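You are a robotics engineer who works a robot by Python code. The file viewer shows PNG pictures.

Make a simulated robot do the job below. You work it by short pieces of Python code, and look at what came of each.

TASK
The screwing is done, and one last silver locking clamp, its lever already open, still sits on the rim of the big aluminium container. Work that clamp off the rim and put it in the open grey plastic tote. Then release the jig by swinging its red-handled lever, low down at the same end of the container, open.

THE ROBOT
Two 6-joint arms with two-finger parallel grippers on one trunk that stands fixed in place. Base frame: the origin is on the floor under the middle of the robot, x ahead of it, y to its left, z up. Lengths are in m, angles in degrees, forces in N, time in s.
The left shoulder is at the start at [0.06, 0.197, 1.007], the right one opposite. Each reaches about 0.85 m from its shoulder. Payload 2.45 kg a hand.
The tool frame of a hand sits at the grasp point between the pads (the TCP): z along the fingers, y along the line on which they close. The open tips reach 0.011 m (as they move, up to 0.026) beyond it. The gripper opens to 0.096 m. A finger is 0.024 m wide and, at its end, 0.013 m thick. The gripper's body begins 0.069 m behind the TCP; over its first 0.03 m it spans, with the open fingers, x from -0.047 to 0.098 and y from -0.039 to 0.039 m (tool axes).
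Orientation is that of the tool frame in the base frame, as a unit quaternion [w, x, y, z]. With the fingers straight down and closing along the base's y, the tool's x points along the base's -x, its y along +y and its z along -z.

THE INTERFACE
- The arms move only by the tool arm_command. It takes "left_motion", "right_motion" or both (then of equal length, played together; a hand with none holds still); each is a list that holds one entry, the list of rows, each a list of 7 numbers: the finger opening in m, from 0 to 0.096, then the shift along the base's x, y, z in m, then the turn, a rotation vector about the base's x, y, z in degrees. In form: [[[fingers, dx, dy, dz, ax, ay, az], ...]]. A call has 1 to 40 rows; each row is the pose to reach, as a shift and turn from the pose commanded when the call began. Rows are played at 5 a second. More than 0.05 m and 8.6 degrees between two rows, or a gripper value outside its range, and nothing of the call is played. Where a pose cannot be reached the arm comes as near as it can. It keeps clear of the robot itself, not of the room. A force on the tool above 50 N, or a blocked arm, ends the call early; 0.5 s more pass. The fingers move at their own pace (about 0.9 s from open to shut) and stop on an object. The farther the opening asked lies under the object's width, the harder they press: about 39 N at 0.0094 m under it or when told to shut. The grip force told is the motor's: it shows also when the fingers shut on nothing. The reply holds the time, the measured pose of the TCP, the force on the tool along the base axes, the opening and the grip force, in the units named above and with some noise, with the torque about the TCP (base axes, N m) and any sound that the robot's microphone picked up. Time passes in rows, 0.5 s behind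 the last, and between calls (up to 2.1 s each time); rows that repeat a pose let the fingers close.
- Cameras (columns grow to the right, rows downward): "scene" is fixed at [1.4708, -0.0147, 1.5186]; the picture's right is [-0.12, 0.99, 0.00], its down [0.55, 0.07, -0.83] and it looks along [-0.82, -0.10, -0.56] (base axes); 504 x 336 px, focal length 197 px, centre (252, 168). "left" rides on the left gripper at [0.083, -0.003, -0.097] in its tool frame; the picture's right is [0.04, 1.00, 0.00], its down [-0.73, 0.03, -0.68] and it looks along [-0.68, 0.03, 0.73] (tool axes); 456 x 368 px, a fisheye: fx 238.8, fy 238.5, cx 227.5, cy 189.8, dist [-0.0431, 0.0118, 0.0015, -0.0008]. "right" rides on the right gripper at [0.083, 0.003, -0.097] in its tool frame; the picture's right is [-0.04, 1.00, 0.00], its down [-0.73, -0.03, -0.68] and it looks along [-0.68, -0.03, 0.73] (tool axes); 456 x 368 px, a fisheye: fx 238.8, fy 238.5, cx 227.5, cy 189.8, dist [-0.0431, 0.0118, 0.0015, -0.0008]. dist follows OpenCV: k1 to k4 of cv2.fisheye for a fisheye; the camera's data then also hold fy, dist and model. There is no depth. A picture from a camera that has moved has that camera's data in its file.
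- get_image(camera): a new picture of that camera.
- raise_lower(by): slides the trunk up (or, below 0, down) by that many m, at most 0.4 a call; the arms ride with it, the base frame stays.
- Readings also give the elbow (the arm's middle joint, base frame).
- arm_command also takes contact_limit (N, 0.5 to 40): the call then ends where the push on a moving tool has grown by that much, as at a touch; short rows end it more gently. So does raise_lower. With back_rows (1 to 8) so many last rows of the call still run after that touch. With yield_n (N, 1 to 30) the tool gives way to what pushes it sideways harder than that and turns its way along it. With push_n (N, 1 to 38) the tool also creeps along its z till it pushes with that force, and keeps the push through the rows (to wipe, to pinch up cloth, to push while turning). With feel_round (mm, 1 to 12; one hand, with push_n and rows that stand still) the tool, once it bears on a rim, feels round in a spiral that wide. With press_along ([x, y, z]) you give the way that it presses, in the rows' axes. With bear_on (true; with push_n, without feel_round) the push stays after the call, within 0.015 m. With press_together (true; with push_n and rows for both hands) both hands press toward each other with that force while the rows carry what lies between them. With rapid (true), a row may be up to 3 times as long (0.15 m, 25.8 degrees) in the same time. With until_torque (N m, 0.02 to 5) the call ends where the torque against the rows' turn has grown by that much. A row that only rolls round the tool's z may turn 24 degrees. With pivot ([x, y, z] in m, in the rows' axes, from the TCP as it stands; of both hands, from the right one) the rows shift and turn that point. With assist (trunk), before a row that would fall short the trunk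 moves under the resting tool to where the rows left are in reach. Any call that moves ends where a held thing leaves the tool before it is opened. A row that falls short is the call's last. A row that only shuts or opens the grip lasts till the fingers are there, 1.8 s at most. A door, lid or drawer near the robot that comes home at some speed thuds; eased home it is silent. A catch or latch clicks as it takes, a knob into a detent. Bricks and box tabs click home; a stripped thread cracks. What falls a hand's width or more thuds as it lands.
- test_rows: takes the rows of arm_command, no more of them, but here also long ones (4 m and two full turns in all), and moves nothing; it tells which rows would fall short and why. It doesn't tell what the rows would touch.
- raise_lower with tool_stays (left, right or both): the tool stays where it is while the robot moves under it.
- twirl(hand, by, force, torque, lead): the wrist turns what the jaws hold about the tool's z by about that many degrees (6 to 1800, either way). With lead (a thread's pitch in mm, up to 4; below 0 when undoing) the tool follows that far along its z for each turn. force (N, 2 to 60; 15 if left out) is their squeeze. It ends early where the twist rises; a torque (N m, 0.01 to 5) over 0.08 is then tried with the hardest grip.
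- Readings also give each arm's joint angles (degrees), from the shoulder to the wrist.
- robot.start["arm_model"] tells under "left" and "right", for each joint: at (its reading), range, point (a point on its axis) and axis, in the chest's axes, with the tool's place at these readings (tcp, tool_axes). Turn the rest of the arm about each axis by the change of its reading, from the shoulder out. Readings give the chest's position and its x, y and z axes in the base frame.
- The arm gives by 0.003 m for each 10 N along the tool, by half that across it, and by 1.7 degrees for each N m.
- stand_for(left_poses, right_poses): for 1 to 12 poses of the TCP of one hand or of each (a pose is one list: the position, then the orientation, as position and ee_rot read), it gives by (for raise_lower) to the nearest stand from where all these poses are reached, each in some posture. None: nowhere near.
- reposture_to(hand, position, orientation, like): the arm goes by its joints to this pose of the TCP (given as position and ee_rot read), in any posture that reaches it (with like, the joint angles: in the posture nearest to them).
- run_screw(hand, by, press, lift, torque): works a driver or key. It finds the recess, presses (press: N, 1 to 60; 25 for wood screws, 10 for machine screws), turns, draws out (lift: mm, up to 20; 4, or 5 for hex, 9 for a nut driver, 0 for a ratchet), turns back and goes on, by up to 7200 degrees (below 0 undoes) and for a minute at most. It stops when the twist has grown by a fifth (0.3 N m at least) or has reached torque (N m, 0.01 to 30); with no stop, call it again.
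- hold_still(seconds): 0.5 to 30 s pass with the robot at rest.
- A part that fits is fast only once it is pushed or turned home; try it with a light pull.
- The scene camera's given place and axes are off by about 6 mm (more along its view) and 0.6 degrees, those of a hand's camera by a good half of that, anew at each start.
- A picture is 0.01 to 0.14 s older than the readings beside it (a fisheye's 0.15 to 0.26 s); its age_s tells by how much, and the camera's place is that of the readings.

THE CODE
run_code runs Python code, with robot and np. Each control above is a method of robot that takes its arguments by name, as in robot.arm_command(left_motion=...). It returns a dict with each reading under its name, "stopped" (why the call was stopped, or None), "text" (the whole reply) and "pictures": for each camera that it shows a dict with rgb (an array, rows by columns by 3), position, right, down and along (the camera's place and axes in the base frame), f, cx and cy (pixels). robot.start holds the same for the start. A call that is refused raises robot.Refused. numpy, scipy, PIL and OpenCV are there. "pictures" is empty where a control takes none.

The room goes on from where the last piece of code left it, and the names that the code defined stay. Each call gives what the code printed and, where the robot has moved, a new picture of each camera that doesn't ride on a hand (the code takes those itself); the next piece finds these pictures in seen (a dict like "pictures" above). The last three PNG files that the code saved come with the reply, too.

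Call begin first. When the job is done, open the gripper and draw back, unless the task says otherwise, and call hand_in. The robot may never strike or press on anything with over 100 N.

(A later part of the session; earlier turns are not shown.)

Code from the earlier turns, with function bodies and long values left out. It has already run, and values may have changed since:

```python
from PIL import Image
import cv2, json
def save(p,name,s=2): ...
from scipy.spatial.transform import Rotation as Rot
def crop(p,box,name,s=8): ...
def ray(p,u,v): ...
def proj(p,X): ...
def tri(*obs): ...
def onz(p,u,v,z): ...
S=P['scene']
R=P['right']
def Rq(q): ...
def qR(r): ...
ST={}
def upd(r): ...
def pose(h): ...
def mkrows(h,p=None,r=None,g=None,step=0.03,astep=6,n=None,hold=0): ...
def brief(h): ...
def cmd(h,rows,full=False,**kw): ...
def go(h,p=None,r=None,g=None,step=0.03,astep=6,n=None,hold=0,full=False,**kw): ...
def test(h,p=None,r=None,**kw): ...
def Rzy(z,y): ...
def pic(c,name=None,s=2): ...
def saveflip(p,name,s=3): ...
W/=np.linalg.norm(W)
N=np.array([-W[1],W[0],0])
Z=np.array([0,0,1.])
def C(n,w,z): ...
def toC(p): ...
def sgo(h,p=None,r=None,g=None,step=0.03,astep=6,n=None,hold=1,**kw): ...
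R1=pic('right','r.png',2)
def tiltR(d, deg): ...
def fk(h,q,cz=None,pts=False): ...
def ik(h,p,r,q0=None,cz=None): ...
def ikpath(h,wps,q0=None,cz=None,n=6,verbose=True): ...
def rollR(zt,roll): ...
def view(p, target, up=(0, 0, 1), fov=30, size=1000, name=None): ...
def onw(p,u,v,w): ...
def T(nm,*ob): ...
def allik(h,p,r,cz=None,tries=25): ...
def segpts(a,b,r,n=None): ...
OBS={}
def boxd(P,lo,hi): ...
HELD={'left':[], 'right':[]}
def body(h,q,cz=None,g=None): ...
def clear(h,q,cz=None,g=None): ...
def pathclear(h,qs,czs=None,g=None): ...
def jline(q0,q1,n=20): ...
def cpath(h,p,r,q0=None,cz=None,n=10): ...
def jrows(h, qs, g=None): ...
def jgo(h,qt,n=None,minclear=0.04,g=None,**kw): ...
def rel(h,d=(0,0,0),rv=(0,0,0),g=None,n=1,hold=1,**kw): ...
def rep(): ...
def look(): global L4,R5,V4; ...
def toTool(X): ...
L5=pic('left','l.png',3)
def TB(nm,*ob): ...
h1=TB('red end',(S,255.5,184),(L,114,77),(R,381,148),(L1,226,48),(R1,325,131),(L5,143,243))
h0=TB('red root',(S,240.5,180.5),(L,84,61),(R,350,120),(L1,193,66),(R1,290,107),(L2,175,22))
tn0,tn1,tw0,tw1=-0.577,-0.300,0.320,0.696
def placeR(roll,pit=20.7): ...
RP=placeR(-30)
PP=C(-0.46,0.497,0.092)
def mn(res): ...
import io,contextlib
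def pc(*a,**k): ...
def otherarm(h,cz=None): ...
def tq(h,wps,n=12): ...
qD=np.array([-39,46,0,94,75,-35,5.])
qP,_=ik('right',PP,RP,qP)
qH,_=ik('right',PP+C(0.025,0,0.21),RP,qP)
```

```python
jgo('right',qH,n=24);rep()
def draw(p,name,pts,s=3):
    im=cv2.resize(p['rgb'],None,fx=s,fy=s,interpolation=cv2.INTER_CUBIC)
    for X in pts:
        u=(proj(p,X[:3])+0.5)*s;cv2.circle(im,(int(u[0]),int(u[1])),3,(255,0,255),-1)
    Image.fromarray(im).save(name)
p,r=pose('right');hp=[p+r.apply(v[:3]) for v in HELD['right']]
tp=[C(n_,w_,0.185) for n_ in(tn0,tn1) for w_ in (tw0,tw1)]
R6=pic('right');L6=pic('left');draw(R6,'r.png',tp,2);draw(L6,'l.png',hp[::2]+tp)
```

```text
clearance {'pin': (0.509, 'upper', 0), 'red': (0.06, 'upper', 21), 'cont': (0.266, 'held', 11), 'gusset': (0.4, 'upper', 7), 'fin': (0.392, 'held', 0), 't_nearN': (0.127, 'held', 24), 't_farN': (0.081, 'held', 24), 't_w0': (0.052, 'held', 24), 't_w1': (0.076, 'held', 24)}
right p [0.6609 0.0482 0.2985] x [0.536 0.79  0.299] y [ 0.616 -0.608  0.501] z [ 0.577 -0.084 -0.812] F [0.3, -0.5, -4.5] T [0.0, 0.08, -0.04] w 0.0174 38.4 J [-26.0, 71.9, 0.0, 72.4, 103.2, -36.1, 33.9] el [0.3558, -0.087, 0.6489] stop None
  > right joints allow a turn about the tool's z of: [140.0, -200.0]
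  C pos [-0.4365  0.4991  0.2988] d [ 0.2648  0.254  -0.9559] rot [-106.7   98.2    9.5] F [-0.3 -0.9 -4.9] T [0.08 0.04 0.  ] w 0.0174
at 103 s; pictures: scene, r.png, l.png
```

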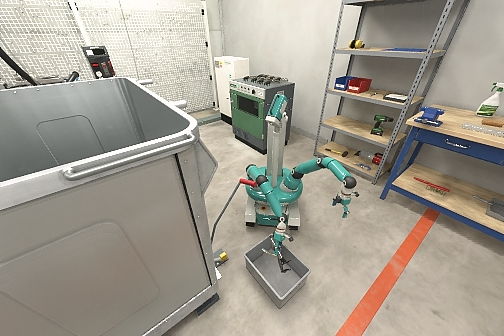

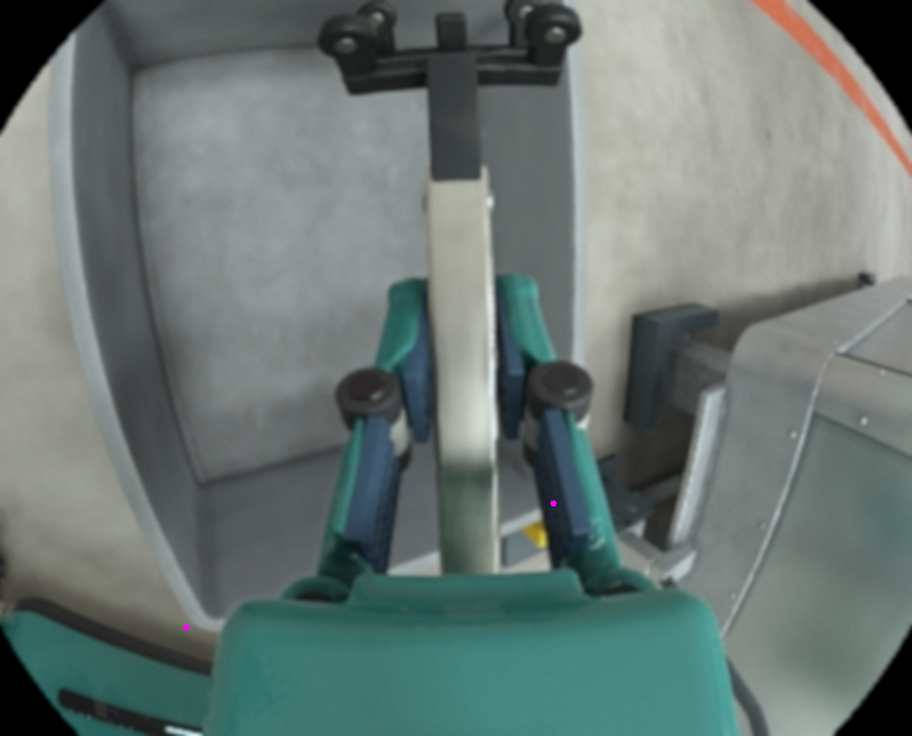

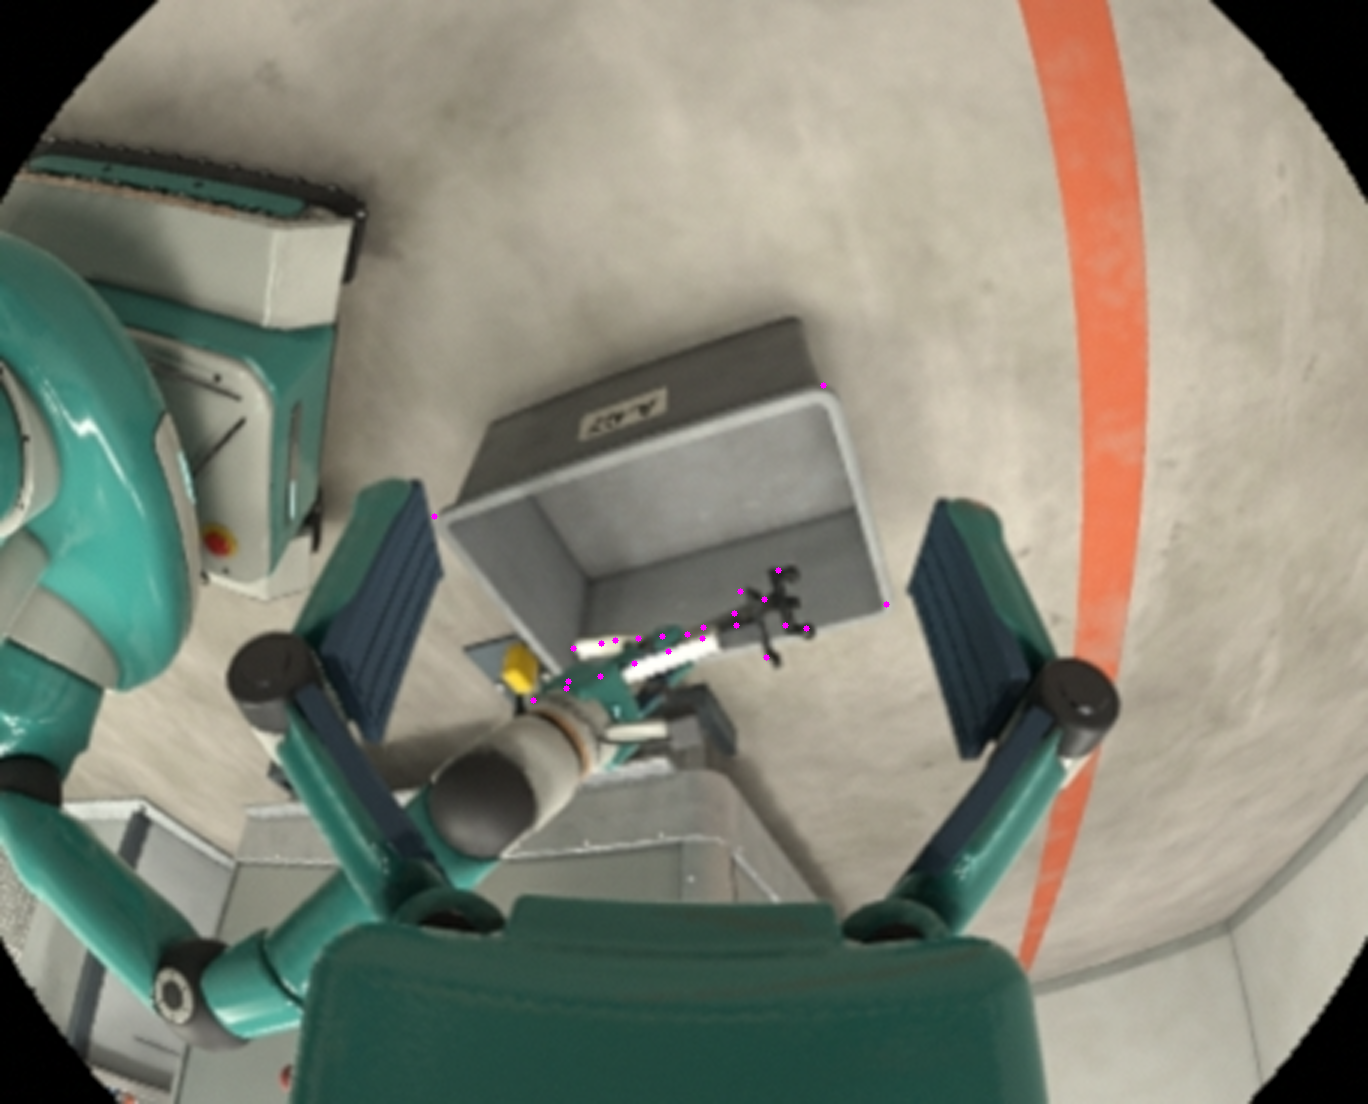

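```python
print('floor corners',toC(onz(R6,66.5,34,0.006)),toC(onz(R6,101.5,241.5,0.006)),toC(onz(L6,196,193,0.006)))
sgo('right',C(-0.458,0.499,0.125),RP,step=0.012,contact_limit=5);rep()
if ST['stopped'] is None:
    rel('right',C(0,0,-0.045),n=18,contact_limit=3);rep()
R6=pic('right','r.png',2);L6=pic('left');view(L6,C(-0.45,0.5,0.08),fov=45,name='v.png');
```

```text
floor corners [-0.3182  0.6849  0.006 ] [-0.3248  0.3153  0.006 ] [-0.5895  0.3226  0.006 ]
right p [0.6745 0.0329 0.1259] x [0.534 0.787 0.308] y [ 0.616 -0.612  0.496] z [ 0.579 -0.075 -0.812] F [-0.6, -0.7, -3.8] T [0.0, 0.1, -0.02] w 0.0174 38.8 J [-17.7, 96.5, 0.0, 51.6, 90.9, -30.6, 40.5] el [0.3737, -0.08, 0.5] stop None
  > right joints allow a turn about the tool's z of: [130.0, -210.0]
  C pos [-0.4564  0.4976  0.1258] d [ 0.2449  0.2525 -1.1289] rot [-107.1   98.5    9.7] F [ 0.1 -1.2 -5.1] T [ 0.04  0.07 -0.03] w 0.0174
right p [0.676  0.0341 0.0894] x [0.532 0.788 0.31 ] y [ 0.614 -0.611  0.499] z [ 0.583 -0.075 -0.809] F [-0.2, 0.0, -2.3] T [-0.07, -0.1, 0.01] w 0.0174 38.7 J [-16.4, 104.2, 0.0, 41.5, 93.4, -29.9, 36.1] el [0.3622, -0.0766, 0.4572] stop stopped in row 17 (right hand): the force on the tool changed by as much as was asked; the commanded pose now lies on the row's line, as far along as the tool got
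  > right joints allow a turn about the tool's z of: [130.0, -210.0] | stopped in row 17 (right hand): the force on the tool changed by as much as was asked; the commanded pose now lies on the row's line, as far along as the tool got
  C pos [-0.4567  0.4995  0.0895] d [ 0.2446  0.2544 -1.1652] rot [-107.1   98.5   10. ] F [ 0.  -0.3 -3.3] T [-0.04 -0.01 -0.02] w 0.0174
at 115 s; pictures: scene, r.png, v.png
```

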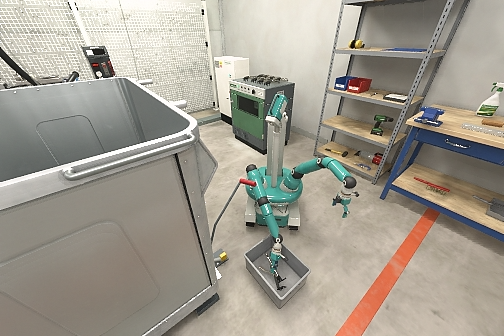

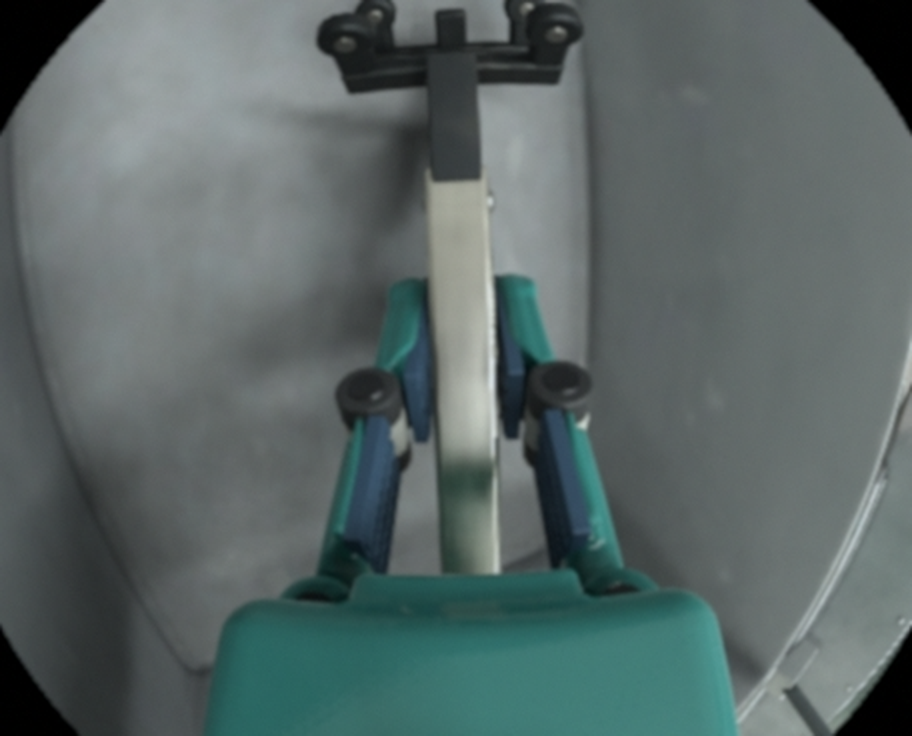

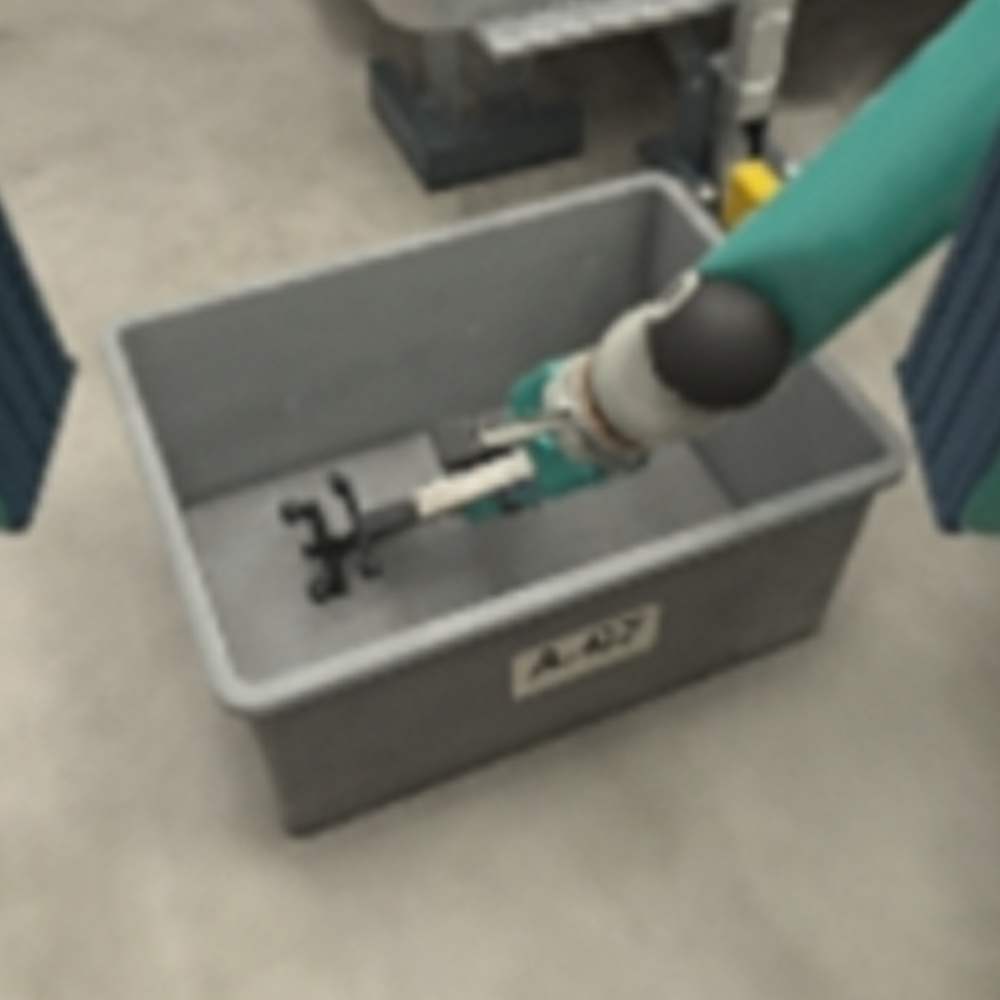

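```python
rows=[[g,0,0,0,0,0,0] for g in (0.022,0.026,0.030,0.036,0.042,0.05,0.058,0.066,0.074,0.082,0.09,0.09,0.09)]
cmd('right',rows);rep()
R6=pic('right','r.png',2);L6=pic('left');view(L6,C(-0.45,0.5,0.08),fov=45,name='v.png');
```

```text
right p [0.675  0.0329 0.0895] x [0.528 0.791 0.308] y [ 0.619 -0.607  0.498] z [ 0.581 -0.072 -0.811] F [-0.3, -0.5, -0.4] T [0.01, 0.0, -0.02] w 0.0899 0.1 J [-16.2, 104.2, 0.0, 41.3, 94.3, -29.6, 34.9] el [0.3644, -0.0759, 0.4536] stop None
  > right joints allow a turn about the tool's z of: [130.0, -210.0]
  C pos [-0.4569  0.498   0.0895] d [ 0.2444  0.2529 -1.1652] rot [-106.7   98.9    9.9] F [-0.   0.1  0.5] T [-0.01 -0.01 -0.01] w 0.0899
at 121 s; pictures: scene, r.png, v.png
```

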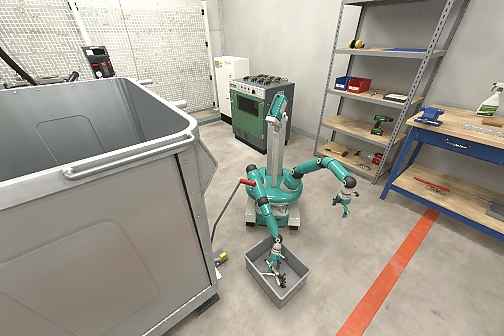

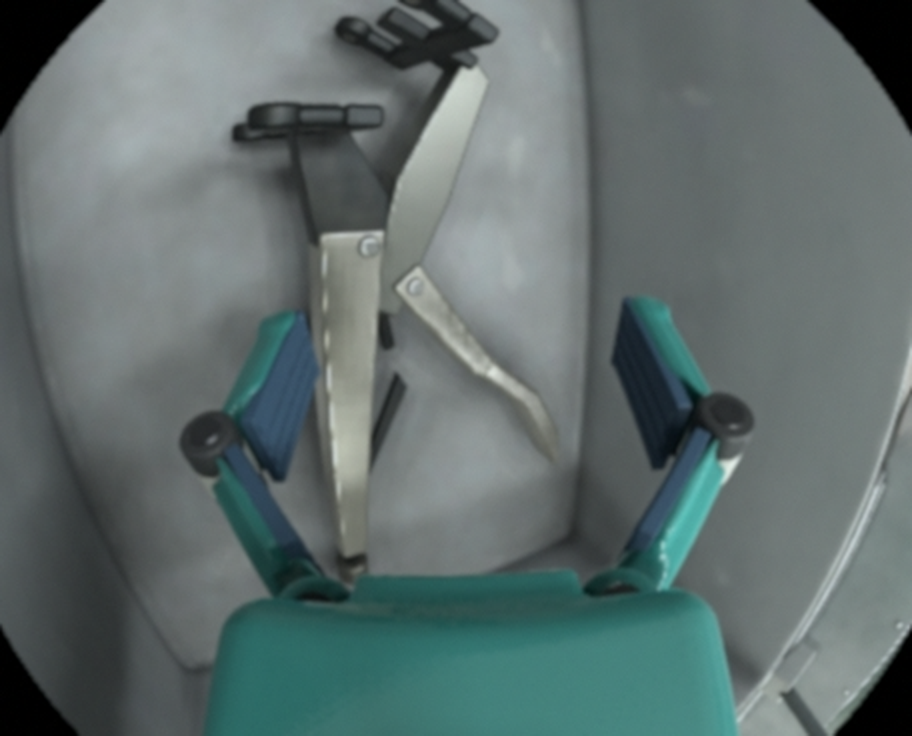

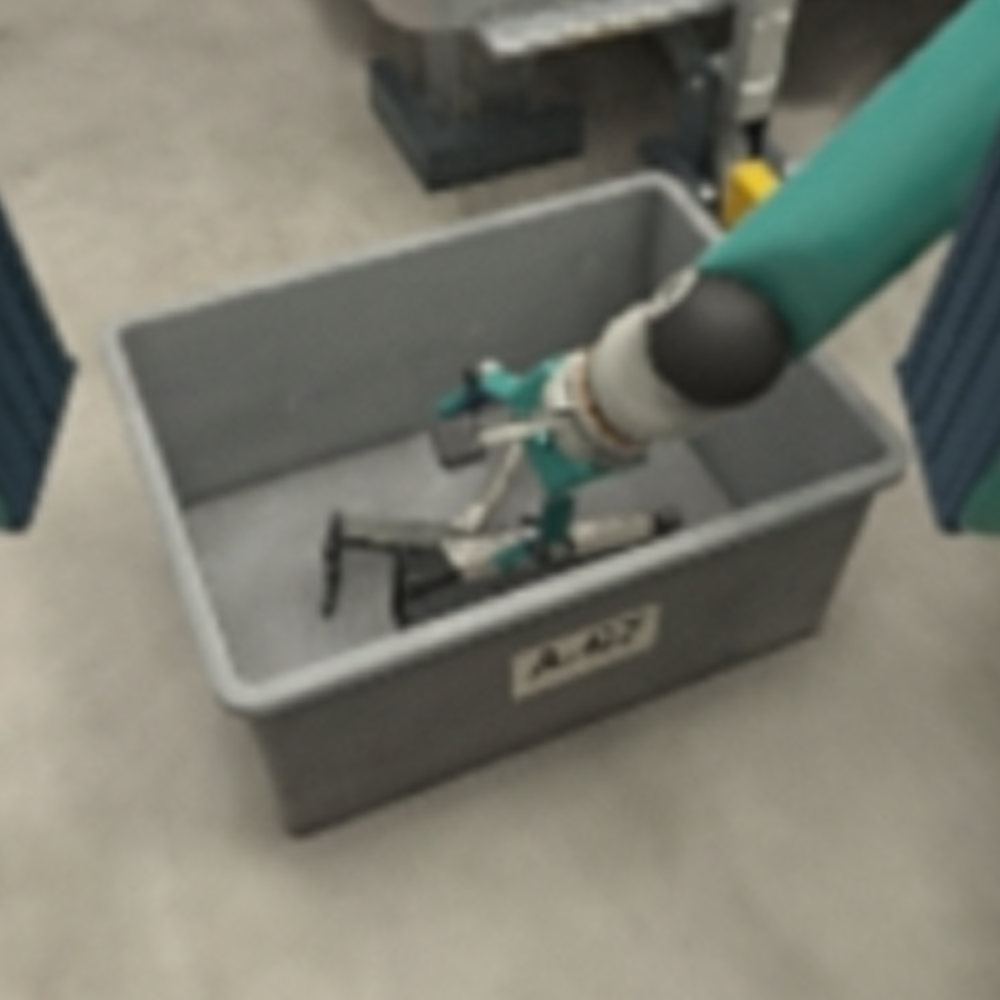

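```python
HELD['right']=[]
sgo('right',C(-0.445,0.499,0.16),RP,step=0.012,contact_limit=5)
sgo('right',C(-0.435,0.499,0.29),RP,step=0.025)
R7=pic('right','r.png',3)
```

```text
right p [0.6678 0.0424 0.1583] x [0.533 0.789 0.307] y [ 0.616 -0.61   0.498] z [ 0.58  -0.076 -0.811] F [-0.1, 0.2, 0.4] T [0.0, -0.03, 0.01] w 0.0899 0.2 J [-20.1, 91.1, 0.0, 58.3, 90.8, -31.8, 43.0] el [0.3735, -0.0752, 0.5375] stop None
  > right joints allow a turn about the tool's z of: [130.0, -210.0]
right p [0.6611 0.0478 0.2898] x [0.534 0.788 0.307] y [ 0.615 -0.611  0.498] z [ 0.58  -0.077 -0.811] F [-0.2, 0.7, 0.9] T [0.01, -0.01, -0.03] w 0.0899 0.2 J [-25.5, 72.8, 0.0, 72.4, 101.4, -35.2, 35.9] el [0.3553, -0.0865, 0.6434] stop None
  > right joints allow a turn about the tool's z of: [130.0, -210.0]
at 127 s; pictures: scene, r.png
```

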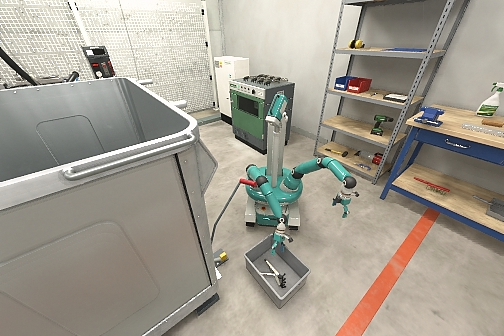

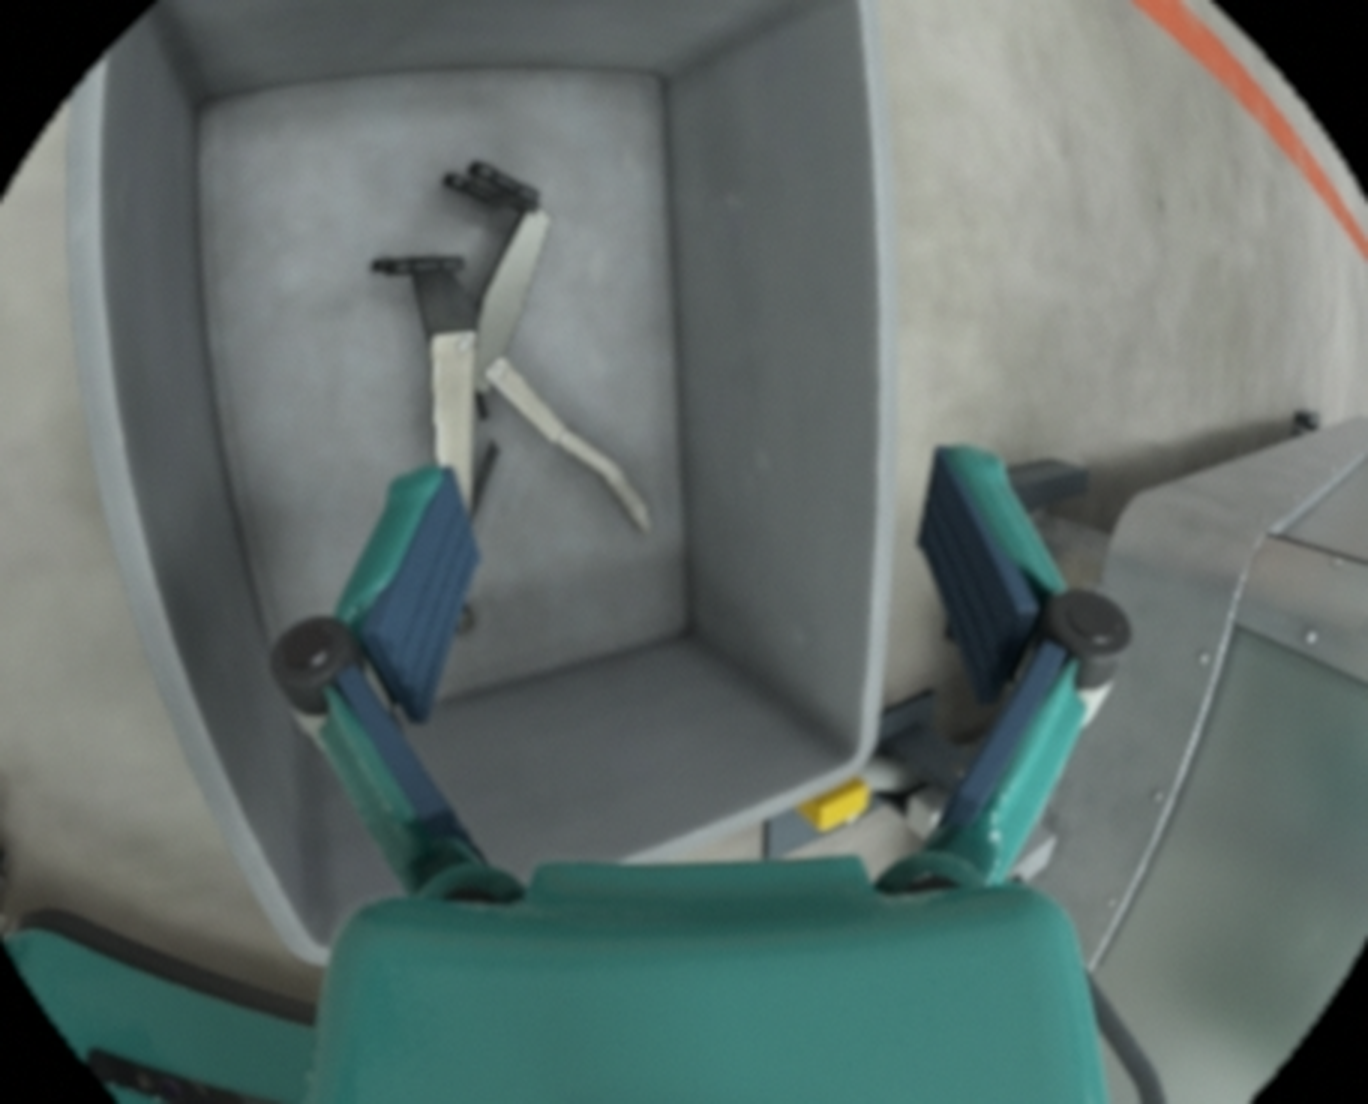

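```python
def Rzx(z,x):
    z=np.array(z,float);z/=np.linalg.norm(z);x=np.array(x,float);x-=z*(x@z);x/=np.linalg.norm(x)
    return Rot.from_matrix(np.c_[x,np.cross(z,x),z])
rv_=Rzx(C(-0.8,-0.1,-0.55),C(0,1,0.05));pv=C(-0.60,0.45,0.27)
qs=cpath('right',pv,rv_);print(pc('right',qs));print(toC(rv_.apply([-0.68,-0.03,0.73])))
test('right',pv,rv_)
```

```text
cpath end q [-17. 104.   0.  13. 100. -67.   8.] err 0.0064 jump 14
{'red': (0.064, 'upper', 0), 'cont': (0.145, 'fing', 10), 't_nearN': (0.092, 'fing', 0), 't_farN': (0.02, 'fing', 10), 't_w0': (0.104, 'fing', 10)}
[-0.5082 -0.7494 -0.42  ]
right hand would fall short: row 7 (row 7: the arm is stretched; short by 0.011 m and 2.0 degrees; no clear posture reaches the last pose from here; it does with the tool turned by [24.0, 4.0, 17.0] degrees about the base axes; with assist the robot looks for a place from which the rows are in reach)
at 127 s; pictures: scene
```

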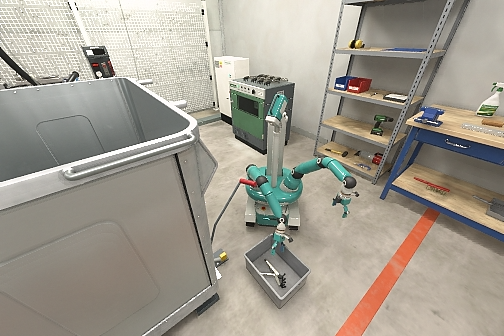

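```python
rv_=Rzx(C(-0.78,-0.05,-0.6),C(0,1,0.05));pv=C(-0.60,0.40,0.29)
qs=cpath('right',pv,rv_);res=pc('right',qs);print(res)
if min(v[0] for v in res.values())>0.035:
    sgo('right',pv,rv_,g=0.096,step=0.02)
R8=pic('right','r.png',2);V8=view(R8,C(-0.74,0.14,0.14),fov=50,name='v.png')
```

```text
cpath end q [-15.  80.   0.  59.  90. -61.  31.] err 0.0000 jump 3
{'red': (0.057, 'upper', 5), 'cont': (0.135, 'fing', 10), 't_nearN': (0.092, 'fing', 0), 't_farN': (0.041, 'fing', 10), 't_w0': (0.072, 'fing', 10)}
right p [ 0.7076 -0.1359  0.2915] x [0.745 0.667 0.003] y [ 0.401 -0.452  0.797] z [ 0.533 -0.593 -0.604] F [0.0, 0.4, 0.9] T [0.01, 0.02, -0.01] w 0.0961 0.1 J [-15.2, 79.4, 0.0, 60.0, 90.0, -61.2, 31.7] el [0.3847, -0.1218, 0.5911] stop None
  > right joints allow a turn about the tool's z of: [140.0, -200.0]
at 129 s; pictures: scene, r.png, v.png
```

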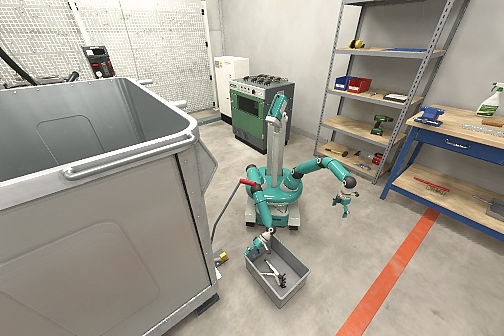

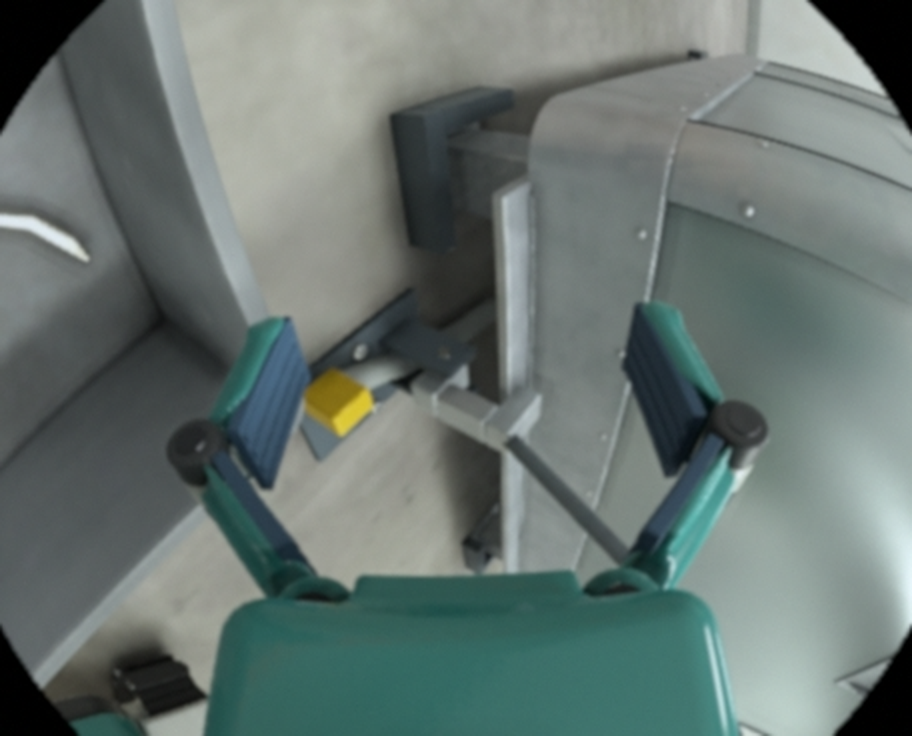

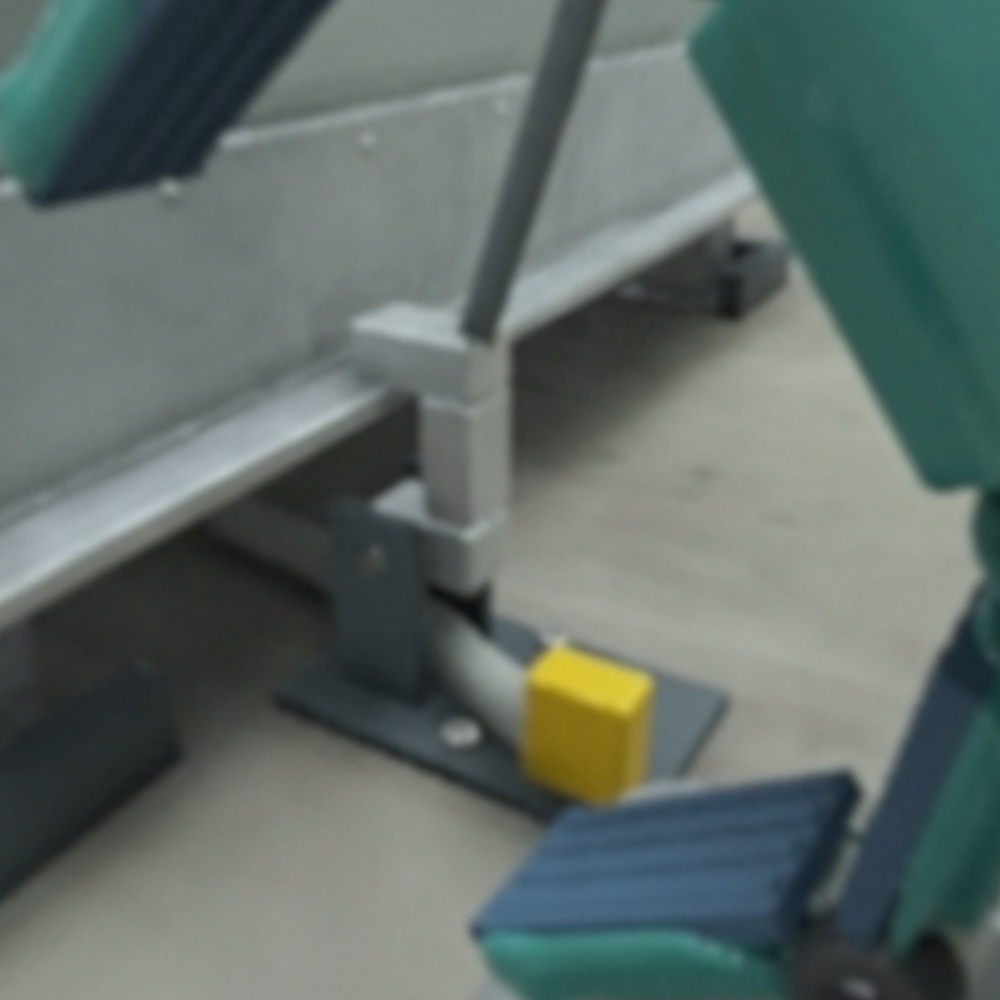

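```python
rv2=Rzx(C(-0.85,0.12,-0.5),C(0.1,1,0.05));pv=C(-0.71,0.34,0.23)
qs=cpath('right',pv,rv2);res=pc('right',qs);print(res)
if min(v[0] for v in res.values())>0.02:
    sgo('right',pv,rv2,g=0.096,step=0.015,contact_limit=5)
R9=pic('right','r.png',2);V9=view(R9,C(-0.73,0.14,0.12),fov=50,name='v.png')
```

```text
cpath end q [  2.  82.   0.  63.  57. -49.  46.] err 0.0000 jump 3
{'red': (0.048, 'upper', 10), 'cont': (0.028, 'fing', 10), 't_farN': (0.029, 'fing', 6), 't_w0': (0.036, 'fing', 7)}
right p [ 0.7433 -0.2584  0.2283] x [0.625 0.779 0.055] y [ 0.366 -0.354  0.861] z [ 0.69  -0.518 -0.506] F [-0.2, -0.2, -0.6] T [-0.01, 0.02, 0.02] w 0.0961 0.1 J [1.5, 81.5, 0.0, 63.0, 57.9, -49.3, 46.0] el [0.3946, -0.211, 0.5443] stop None
  > right joints allow a turn about the tool's z of: [120.0, -210.0]
at 135 s; pictures: scene, r.png, v.png
```

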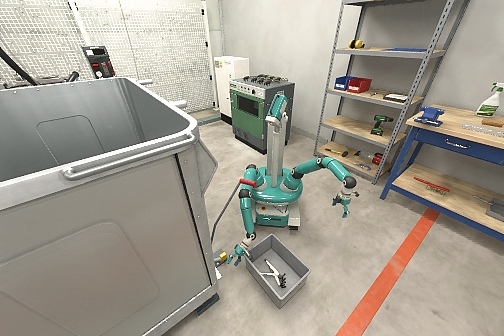

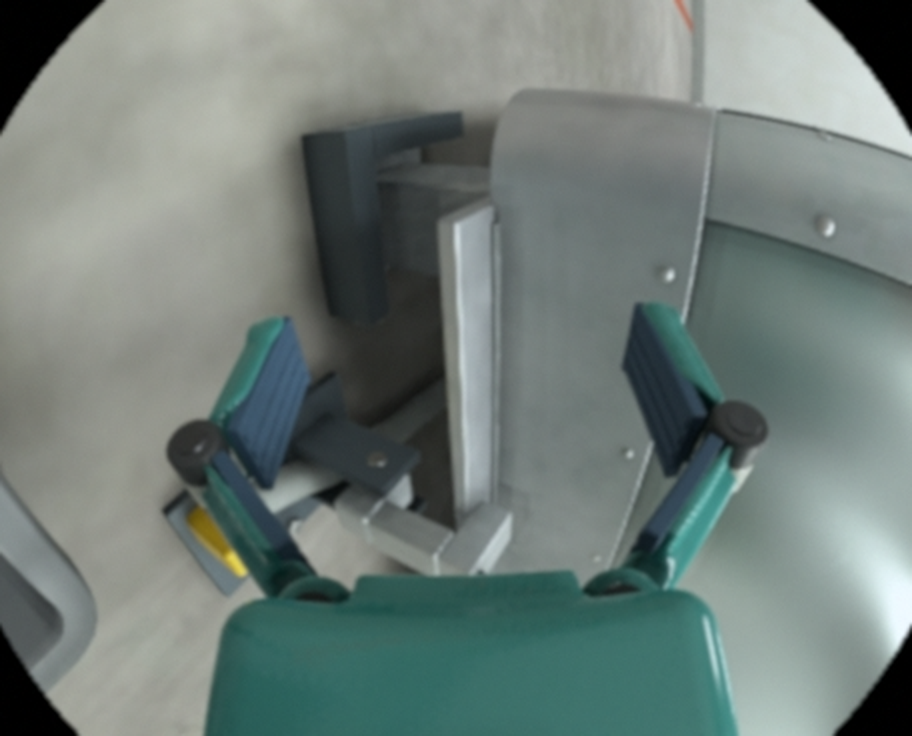

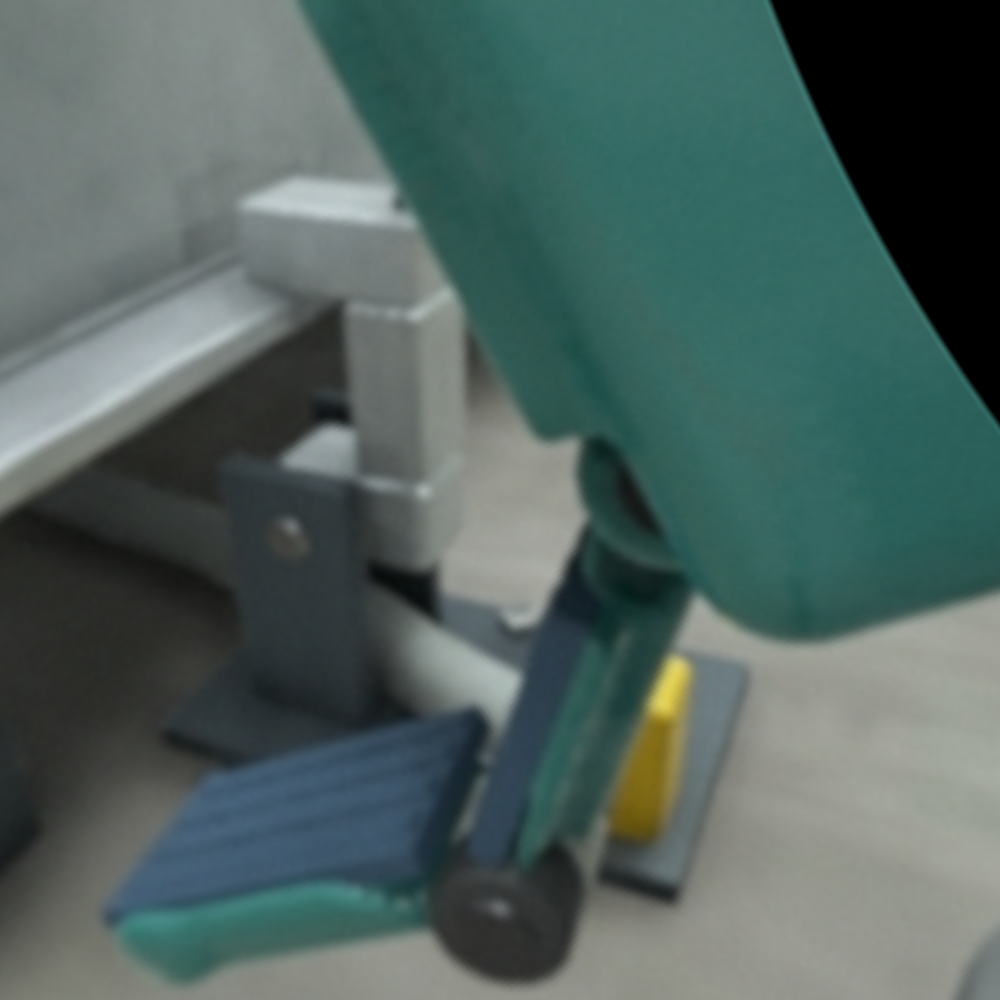

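```python
pin=T('pivot pin',(V8,374,558),(V9,288,538))
T('hook tip top',(V8,354,322),(V9,240,205))
T('hook tip top far',(V8,400,303),(V9,300,178))
T('post corner',(V8,470,408),(V9,415,312))
T('low block top',(V8,468,535),(V9,422,488))
T('plate corner',(V8,278,697),(V9,163,730))
T('plate corner2',(V8,730,697),(V9,750,668))
T('yellow top far',(V8,655,680),(V9,688,662))
print([onw(V8,u,v,0.165) for u,v in [(528,680),(630,712),(605,803)]])
print('rod',onw(V8,480,335,0.13),onw(V8,582,0,0.125))
sgo('right',C(-0.60,0.40,0.29),rv_,step=0.02)
sgo('right',C(-0.435,0.499,0.29),RP,step=0.025)
```

```text
pivot pin [-0.8083  0.1434  0.0909] [0.0009, 0.0009]
hook tip top [-0.8274  0.1226  0.1991] [0.0006, 0.0006]
hook tip top far [-0.8188  0.0991  0.2032] [0.0004, 0.0004]
post corner [-0.7649  0.1243  0.1717] [0.0001, 0.0001]
low block top [-0.7584  0.1375  0.1166] [0.0004, 0.0004]
plate corner [-0.8666  0.1592 -0.004 ] [0.0003, 0.0003]
plate corner2 [-0.6556  0.0532  0.0113] [0.0003, 0.0003]
yellow top far [-0.6684  0.1263  0.0641] [0.0002, 0.0002]
[array([-0.7108,  0.165 ,  0.0723]), array([-0.6631,  0.165 ,  0.0749]), array([-0.6717,  0.165 ,  0.0218])]
rod [-0.7557  0.13    0.2081] [-0.716   0.125   0.3343]
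right p [ 0.7077 -0.1359  0.2907] x [0.746 0.666 0.002] y [ 0.403 -0.454  0.795] z [ 0.53  -0.592 -0.607] F [0.7, -0.2, -0.4] T [0.01, 0.01, 0.04] w 0.0961 0.1 J [-15.2, 79.4, 0.0, 59.9, 90.1, -61.3, 31.5] el [0.3845, -0.1208, 0.5878] stop None
  > right joints allow a turn about the tool's z of: [140.0, -200.0]
right p [0.66   0.0487 0.2913] x [0.532 0.79  0.305] y [ 0.615 -0.608  0.501] z [ 0.581 -0.079 -0.81 ] F [0.5, 0.1, 0.2] T [0.01, -0.04, 0.0] w 0.0961 0.0 J [-25.7, 72.6, 0.0, 72.7, 101.2, -35.4, 36.0] el [0.3582, -0.086, 0.6436] stop None
  > right joints allow a turn about the tool's z of: [130.0, -210.0]
at 139 s; pictures: scene
```

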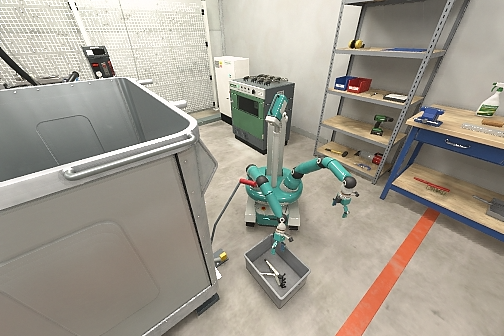

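```python
if jgo('right',qD,n=18):
    print(pc('right',[ST['right_joint angles']]*14,np.linspace(0.53,0.92,14)))
    upd(robot.raise_lower(by=0.39));brief('right');print(ST['chest position'])
# robot outline from first scene picture
for nm,uv in dict(ring_front_bottom=(276,158),ring_front_top=(276,148)).items():
    o,d=ray(S,*uv)
    print(nm,[(o+d*(x-o[0])/d[0]).round(3) for x in (0.12,0.16,0.2)])
T2=lambda nm,*ob:print(nm,*tri(*ob))
T2('estop',(S,263.5,208.5),(R,335,24),(L5,115,119),(R1,298,23))
T2('cable R foot',(S,255.5,205),(L5,107,131.5))
T2('cable L foot',(S,284.5,212.5),(L5,132,83),(R,373,42))
T2('track R front',(S,250,220),(L5,128,135),(R,300,32))
```

```text
clearance {'pin': (0.509, 'upper', 18), 'red': (0.062, 'upper', 3), 'cont': (0.306, 'fing', 0), 'gusset': (0.4, 'upper', 16), 'fin': (0.419, 'upper', 5), 't_nearN': (0.09, 'fing', 0), 't_farN': (0.132, 'fing', 0), 't_w0': (0.168, 'fing', 0), 't_w1': (0.178, 'fing', 0)}
right p [0.6178 0.1147 0.5324] x [-0.303  0.927 -0.222] y [0.438 0.342 0.831] z [ 0.847  0.155 -0.509] F [0.9, -0.5, 0.1] T [0.0, 0.01, 0.02] w 0.0961 0.0 J [-38.9, 45.9, 0.0, 94.2, 74.6, -35.1, 4.9] el [0.2662, -0.1113, 0.7841] stop None
  > right joints allow a turn about the tool's z of: [160.0, -170.0]
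{'red': (0.097, 'fore', 1)}
right p [0.6186 0.1147 0.9233] x [-0.303  0.927 -0.222] y [0.438 0.342 0.831] z [ 0.847  0.155 -0.509] F [0.0, -0.2, 0.2] T [0.01, 0.02, -0.04] w 0.0961 0.1 J [-39.0, 45.8, 0.0, 94.0, 75.3, -35.1, 4.3] el [0.2672, -0.114, 1.174] stop None
[0.0004, -0.0002, 0.9189]
ring_front_bottom [array([0.12 , 0.017, 0.717]), array([0.16 , 0.016, 0.74 ]), array([0.2  , 0.015, 0.764])]
ring_front_top [array([0.12 , 0.011, 0.805]), array([0.16 , 0.01 , 0.826]), array([0.2  , 0.009, 0.848])]
estop [ 0.2014 -0.0748  0.2233] [0.0152, 0.0063, 0.0099, 0.0057]
cable R foot [ 0.1899 -0.1335  0.254 ] [0.0018, 0.0018]
cable L foot [0.2453 0.1147 0.2368] [0.0133, 0.0115, 0.01]
track R front [ 0.263  -0.1928  0.138 ] [0.0173, 0.0093, 0.0104]
at 148 s; pictures: scene
```

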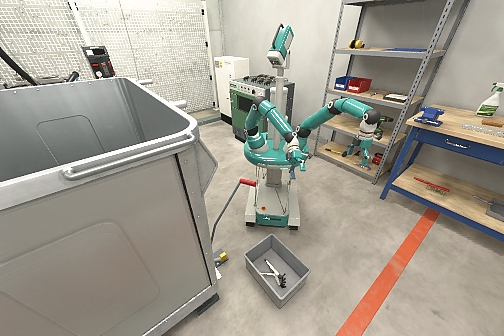

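```python
PIV=C(-0.803,0.2,0.097);HM=(h0+h1)/2;print(toC(HM))
def arcP(th,H=None):
    H=HM if H is None else H
    return PIV+Rot.from_rotvec(-W*np.radians(th)).apply(H-PIV)
def gR(phi,sx): return Rzx(-np.cos(np.radians(phi))*Z-np.sin(np.radians(phi))*N,sx*W)
print([toC(arcP(t)).round(3) for t in(0,10,20,30,40)])
for h in('left','right'):
  for sx in(1,-1):
    for phi0,k in((0,0.5),(10,0),(-10,1)):
        with contextlib.redirect_stdout(io.StringIO()): sols=allik(h,HM,gR(phi0,sx),0.92,6)
        sols=[q for q in sols if q[5]>0]
        if not sols: print(h,sx,phi0,'none');continue
        q=sols[0];s=''
        for th in(0,15,30,40):
            q,e=ik(h,arcP(th),gR(phi0+k*th,sx),q,0.92);Ps=fk(h,q,0.92,True)[2]
            s+='\n     %d %s e%.3f el%s wr%s'%(th,q.round(0),e,Ps[3].round(2),Ps[5].round(2))
        print(h,sx,phi0,k,s)
```

```text
[-0.4419  0.1982  0.7137]
[array([-0.442,  0.198,  0.714]), array([-0.34 ,  0.198,  0.642]), array([-0.253,  0.198,  0.553]), array([-0.182,  0.198,  0.451]), array([-0.13 ,  0.198,  0.337])]
left 1 0 0.5 
     0 [-42.  68.   0.  74. -19.  53. -80.] e0.000 el[0.3  0.03 1.08] wr[ 0.45 -0.17  0.94]
     15 [-36.  65.   0. 120. -92.  15.  -7.] e0.000 el[0.32 0.06 1.09] wr[ 0.33 -0.05  0.82]
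     30 [ -16.   93.    0.  128. -164.   49.   48.] e0.001 el[0.38 0.09 0.91] wr[0.23 0.05 0.66]
     40 [   1.  112.    0.  111. -164.   57.   33.] e0.030 el[0.36 0.15 0.77] wr[0.19 0.07 0.55]
left 1 10 0 
     0 [-41.  63.   0.  87. -25.  36. -73.] e0.000 el[0.3  0.04 1.11] wr[ 0.43 -0.14  0.93]
     15 [ -35.   65.    0.  122. -108.   15.    9.] e0.000 el[0.32 0.06 1.09] wr[ 0.32 -0.04  0.82]
     30 [ -19.   91.    0.  126. -158.   42.   45.] e0.000 el[0.38 0.08 0.92] wr[0.24 0.04 0.67]
     40 [   5.  110.    0.  111. -164.   50.   28.] e0.000 el[0.36 0.17 0.78] wr[0.2  0.08 0.56]
left 1 -10 1 
     0 [-42.  76.   0.  58. -16.  71. -83.] e0.000 el[0.31 0.01 1.04] wr[ 0.48 -0.2   0.93]
     15 [-36.  66.   0. 117. -76.  16. -23.] e0.000 el[0.32 0.06 1.09] wr[ 0.34 -0.05  0.82]
     30 [ -18.   94.    0.  129. -164.   55.   51.] e0.013 el[0.38 0.08 0.9 ] wr[0.21 0.05 0.66]
     40 [  -6.  117.    0.  112. -164.   69.   41.] e0.056 el[0.34 0.11 0.76] wr[0.15 0.05 0.55]
left -1 0 0.5 
     0 [-42.  68.   0.  74. -19.  53. 100.] e0.000 el[0.3  0.03 1.08] wr[ 0.45 -0.17  0.94]
     15 [-36.  65.   0. 119. -91.  15. 172.] e0.000 el[0.32 0.06 1.09] wr[ 0.33 -0.05  0.82]
     30 [ -18.   87.    0.  112. -109.   16.  172.] e0.077 el[0.38 0.09 0.94] wr[0.33 0.01 0.67]
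     40 [  12.  105.    0.   99. -144.   21.  172.] e0.093 el[0.37 0.22 0.79] wr[0.29 0.11 0.53]
left -1 10 0 
     0 [-41.  63.   0.  87. -25.  36. 107.] e0.000 el[0.3  0.04 1.11] wr[ 0.43 -0.14  0.93]
     15 [-35.  65.   0. 119. -92.  15. 172.] e0.008 el[0.32 0.06 1.09] wr[ 0.33 -0.04  0.82]
     30 [ -20.   87.    0.  112. -106.   17.  172.] e0.062 el[0.38 0.08 0.94] wr[0.32 0.01 0.67]
     40 [   1.  106.    0.   98. -128.   23.  172.] e0.067 el[0.37 0.16 0.8 ] wr[0.29 0.06 0.54]
left -1 -10 1 
     0 [-42.  76.   0.  58. -16.  71.  97.] e0.000 el[0.31 0.01 1.04] wr[ 0.48 -0.2   0.93]
     15 [-36.  66.   0. 117. -76.  16. 157.] e0.000 el[0.32 0.06 1.09] wr[ 0.34 -0.05  0.82]
     30 [ -16.   86.    0.  112. -112.   14.  172.] e0.092 el[0.38 0.1  0.94] wr[0.33 0.02 0.67]
     40 [  23.  106.    0.  104. -164.   32.  172.] e0.112 el[0.35 0.27 0.76] wr[0.24 0.14 0.53]
right 1 0 0.5 
     0 [ -4.  38.   0. 115. -37.  34. 172.] e0.000 el[ 0.29 -0.26  1.15] wr[ 0.45 -0.17  0.94]
     15 [-10.  56.   0. 120. -32.  20. 172.] e0.077 el[ 0.35 -0.2   1.09] wr[ 0.41 -0.1   0.83]
     30 [-18.  88.   0. 102. -22.  12. 172.] e0.129 el[ 0.38 -0.09  0.93] wr[0.37 0.   0.66]
     40 [-22. 113.   0.  75. -21.  17. 172.] e0.145 el[ 0.33 -0.04  0.81] wr[0.33 0.06 0.54]
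right 1 10 0 
     0 [  -8.   38.    0.  121.  -60.   33. -164.] e0.000 el[ 0.29 -0.25  1.16] wr[ 0.43 -0.14  0.93]
     15 [ -23.   60.    0.  131. -104.   29.  -96.] e0.000 el[ 0.34 -0.13  1.09] wr[ 0.32 -0.04  0.82]
     30 [ -37.   93.    0.  116. -122.   31.  -61.] e0.000 el[0.33 0.01 0.94] wr[0.24 0.04 0.67]
     40 [ -42.  114.    0.   93. -116.   28.  -62.] e0.000 el[0.28 0.05 0.83] wr[0.2  0.08 0.56]
right 1 -10 1 
     0 [ -1.  40.   0. 109. -20.  41. 153.] e0.000 el[ 0.3  -0.28  1.14] wr[ 0.48 -0.2   0.93]
     15 [-10.  56.   0. 120. -31.  19. 172.] e0.069 el[ 0.35 -0.2   1.09] wr[ 0.41 -0.1   0.82]
     30 [-19.  88.   0. 100. -23.  15. 172.] e0.145 el[ 0.38 -0.09  0.93] wr[0.37 0.01 0.66]
     40 [-26. 118.   0.  62. -25.  31. 172.] e0.176 el[ 0.31 -0.02  0.79] wr[0.34 0.1  0.52]
right -1 0 0.5 
     0 [ -4.  38.   0. 115. -37.  34.  -8.] e0.000 el[ 0.29 -0.26  1.15] wr[ 0.45 -0.17  0.94]
     15 [ -22.   60.    0.  131. -103.   26.   81.] e0.000 el[ 0.35 -0.14  1.09] wr[ 0.33 -0.05  0.82]
     30 [ -41.   94.    0.  115. -116.   34.  118.] e0.000 el[0.31 0.03 0.94] wr[0.23 0.05 0.66]
     40 [-52. 117.   0.  88. -99.  32. 111.] e0.000 el[0.23 0.08 0.83] wr[0.18 0.1  0.55]
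right -1 10 0 
     0 [ -9.  38.   0. 121. -60.  33.  16.] e0.000 el[ 0.29 -0.25  1.16] wr[ 0.43 -0.14  0.93]
     15 [ -23.   60.    0.  131. -104.   29.   84.] e0.000 el[ 0.34 -0.13  1.09] wr[ 0.32 -0.04  0.82]
     30 [ -37.   93.    0.  116. -122.   31.  119.] e0.000 el[0.33 0.01 0.94] wr[0.24 0.04 0.67]
     40 [ -42.  114.    0.   93. -116.   28.  118.] e0.000 el[0.28 0.05 0.83] wr[0.2  0.08 0.56]
right -1 -10 1 
     0 [ -1.  40.   0. 109. -20.  41. -27.] e0.000 el[ 0.3  -0.28  1.14] wr[ 0.48 -0.2   0.93]
     15 [ -20.   59.    0.  131. -100.   24.   77.] e0.000 el[ 0.35 -0.15  1.09] wr[ 0.34 -0.05  0.82]
     30 [ -46.   96.    0.  113. -110.   36.  116.] e0.000 el[0.29 0.05 0.94] wr[0.21 0.07 0.66]
     40 [-60. 118.   0.  86. -86.  37. 104.] e0.013 el[0.2  0.09 0.83] wr[0.16 0.12 0.54]
at 148 s; pictures: none, as the robot has not moved
```

```python
RH=gR(5,-1);pA=HM-0.12*RH.apply([0,0,1])
qA,e=ik('right',pA,RH,[-5,35,0,110,-35,45,-8]);print(qA,e)
otherarm('right')
qs=jline(ST['right_joint angles'],qA,6)
for q in qs: print(fk('right',q)[0])
jgo('right',qA,n=30,minclear=0.05)
OBS.pop('other')
R10=pic('right','r.png',3)
```

```text
[-13.7658  23.0612   0.     114.2139 -31.9042  49.5954  -9.7595] 1.7047560051981013e-12
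[0.6177 0.1138 0.9228]
[0.6158 0.1224 0.9334]
[0.5929 0.1156 0.9249]
[0.5573 0.0851 0.9001]
[0.5172 0.0265 0.8681]
[ 0.479  -0.0586  0.8415]
[ 0.4462 -0.1624  0.8333]
  clearance {'pin': (0.219, 'upper', 30), 'red': (0.068, 'fing', 26), 'other': (0.191, 'hand', 0), 'cont': (0.286, 'fing', 30), 'gusset': (0.297, 'hand', 30), 'fin': (0.245, 'fing', 27), 't_nearN': (0.627, 'fing', 28), 't_farN': (0.634, 'fing', 27), 't_w0': (0.625, 'fing', 26), 't_w1': (0.696, 'fing', 0)}
right p [ 0.4464 -0.1613  0.8328] x [-0.704 -0.71   0.   ] y [-0.707  0.702 -0.089] z [ 0.063 -0.063 -0.996] F [-0.2, 0.0, 0.7] T [0.01, 0.0, -0.01] w 0.0961 0.1 J [-13.9, 23.2, 0.0, 114.1, -32.0, 49.6, -9.4] el [0.2182, -0.2605, 1.2117] stop None
  > right joints allow a turn about the tool's z of: [180.0, -160.0]
at 155 s; pictures: scene, r.png
```

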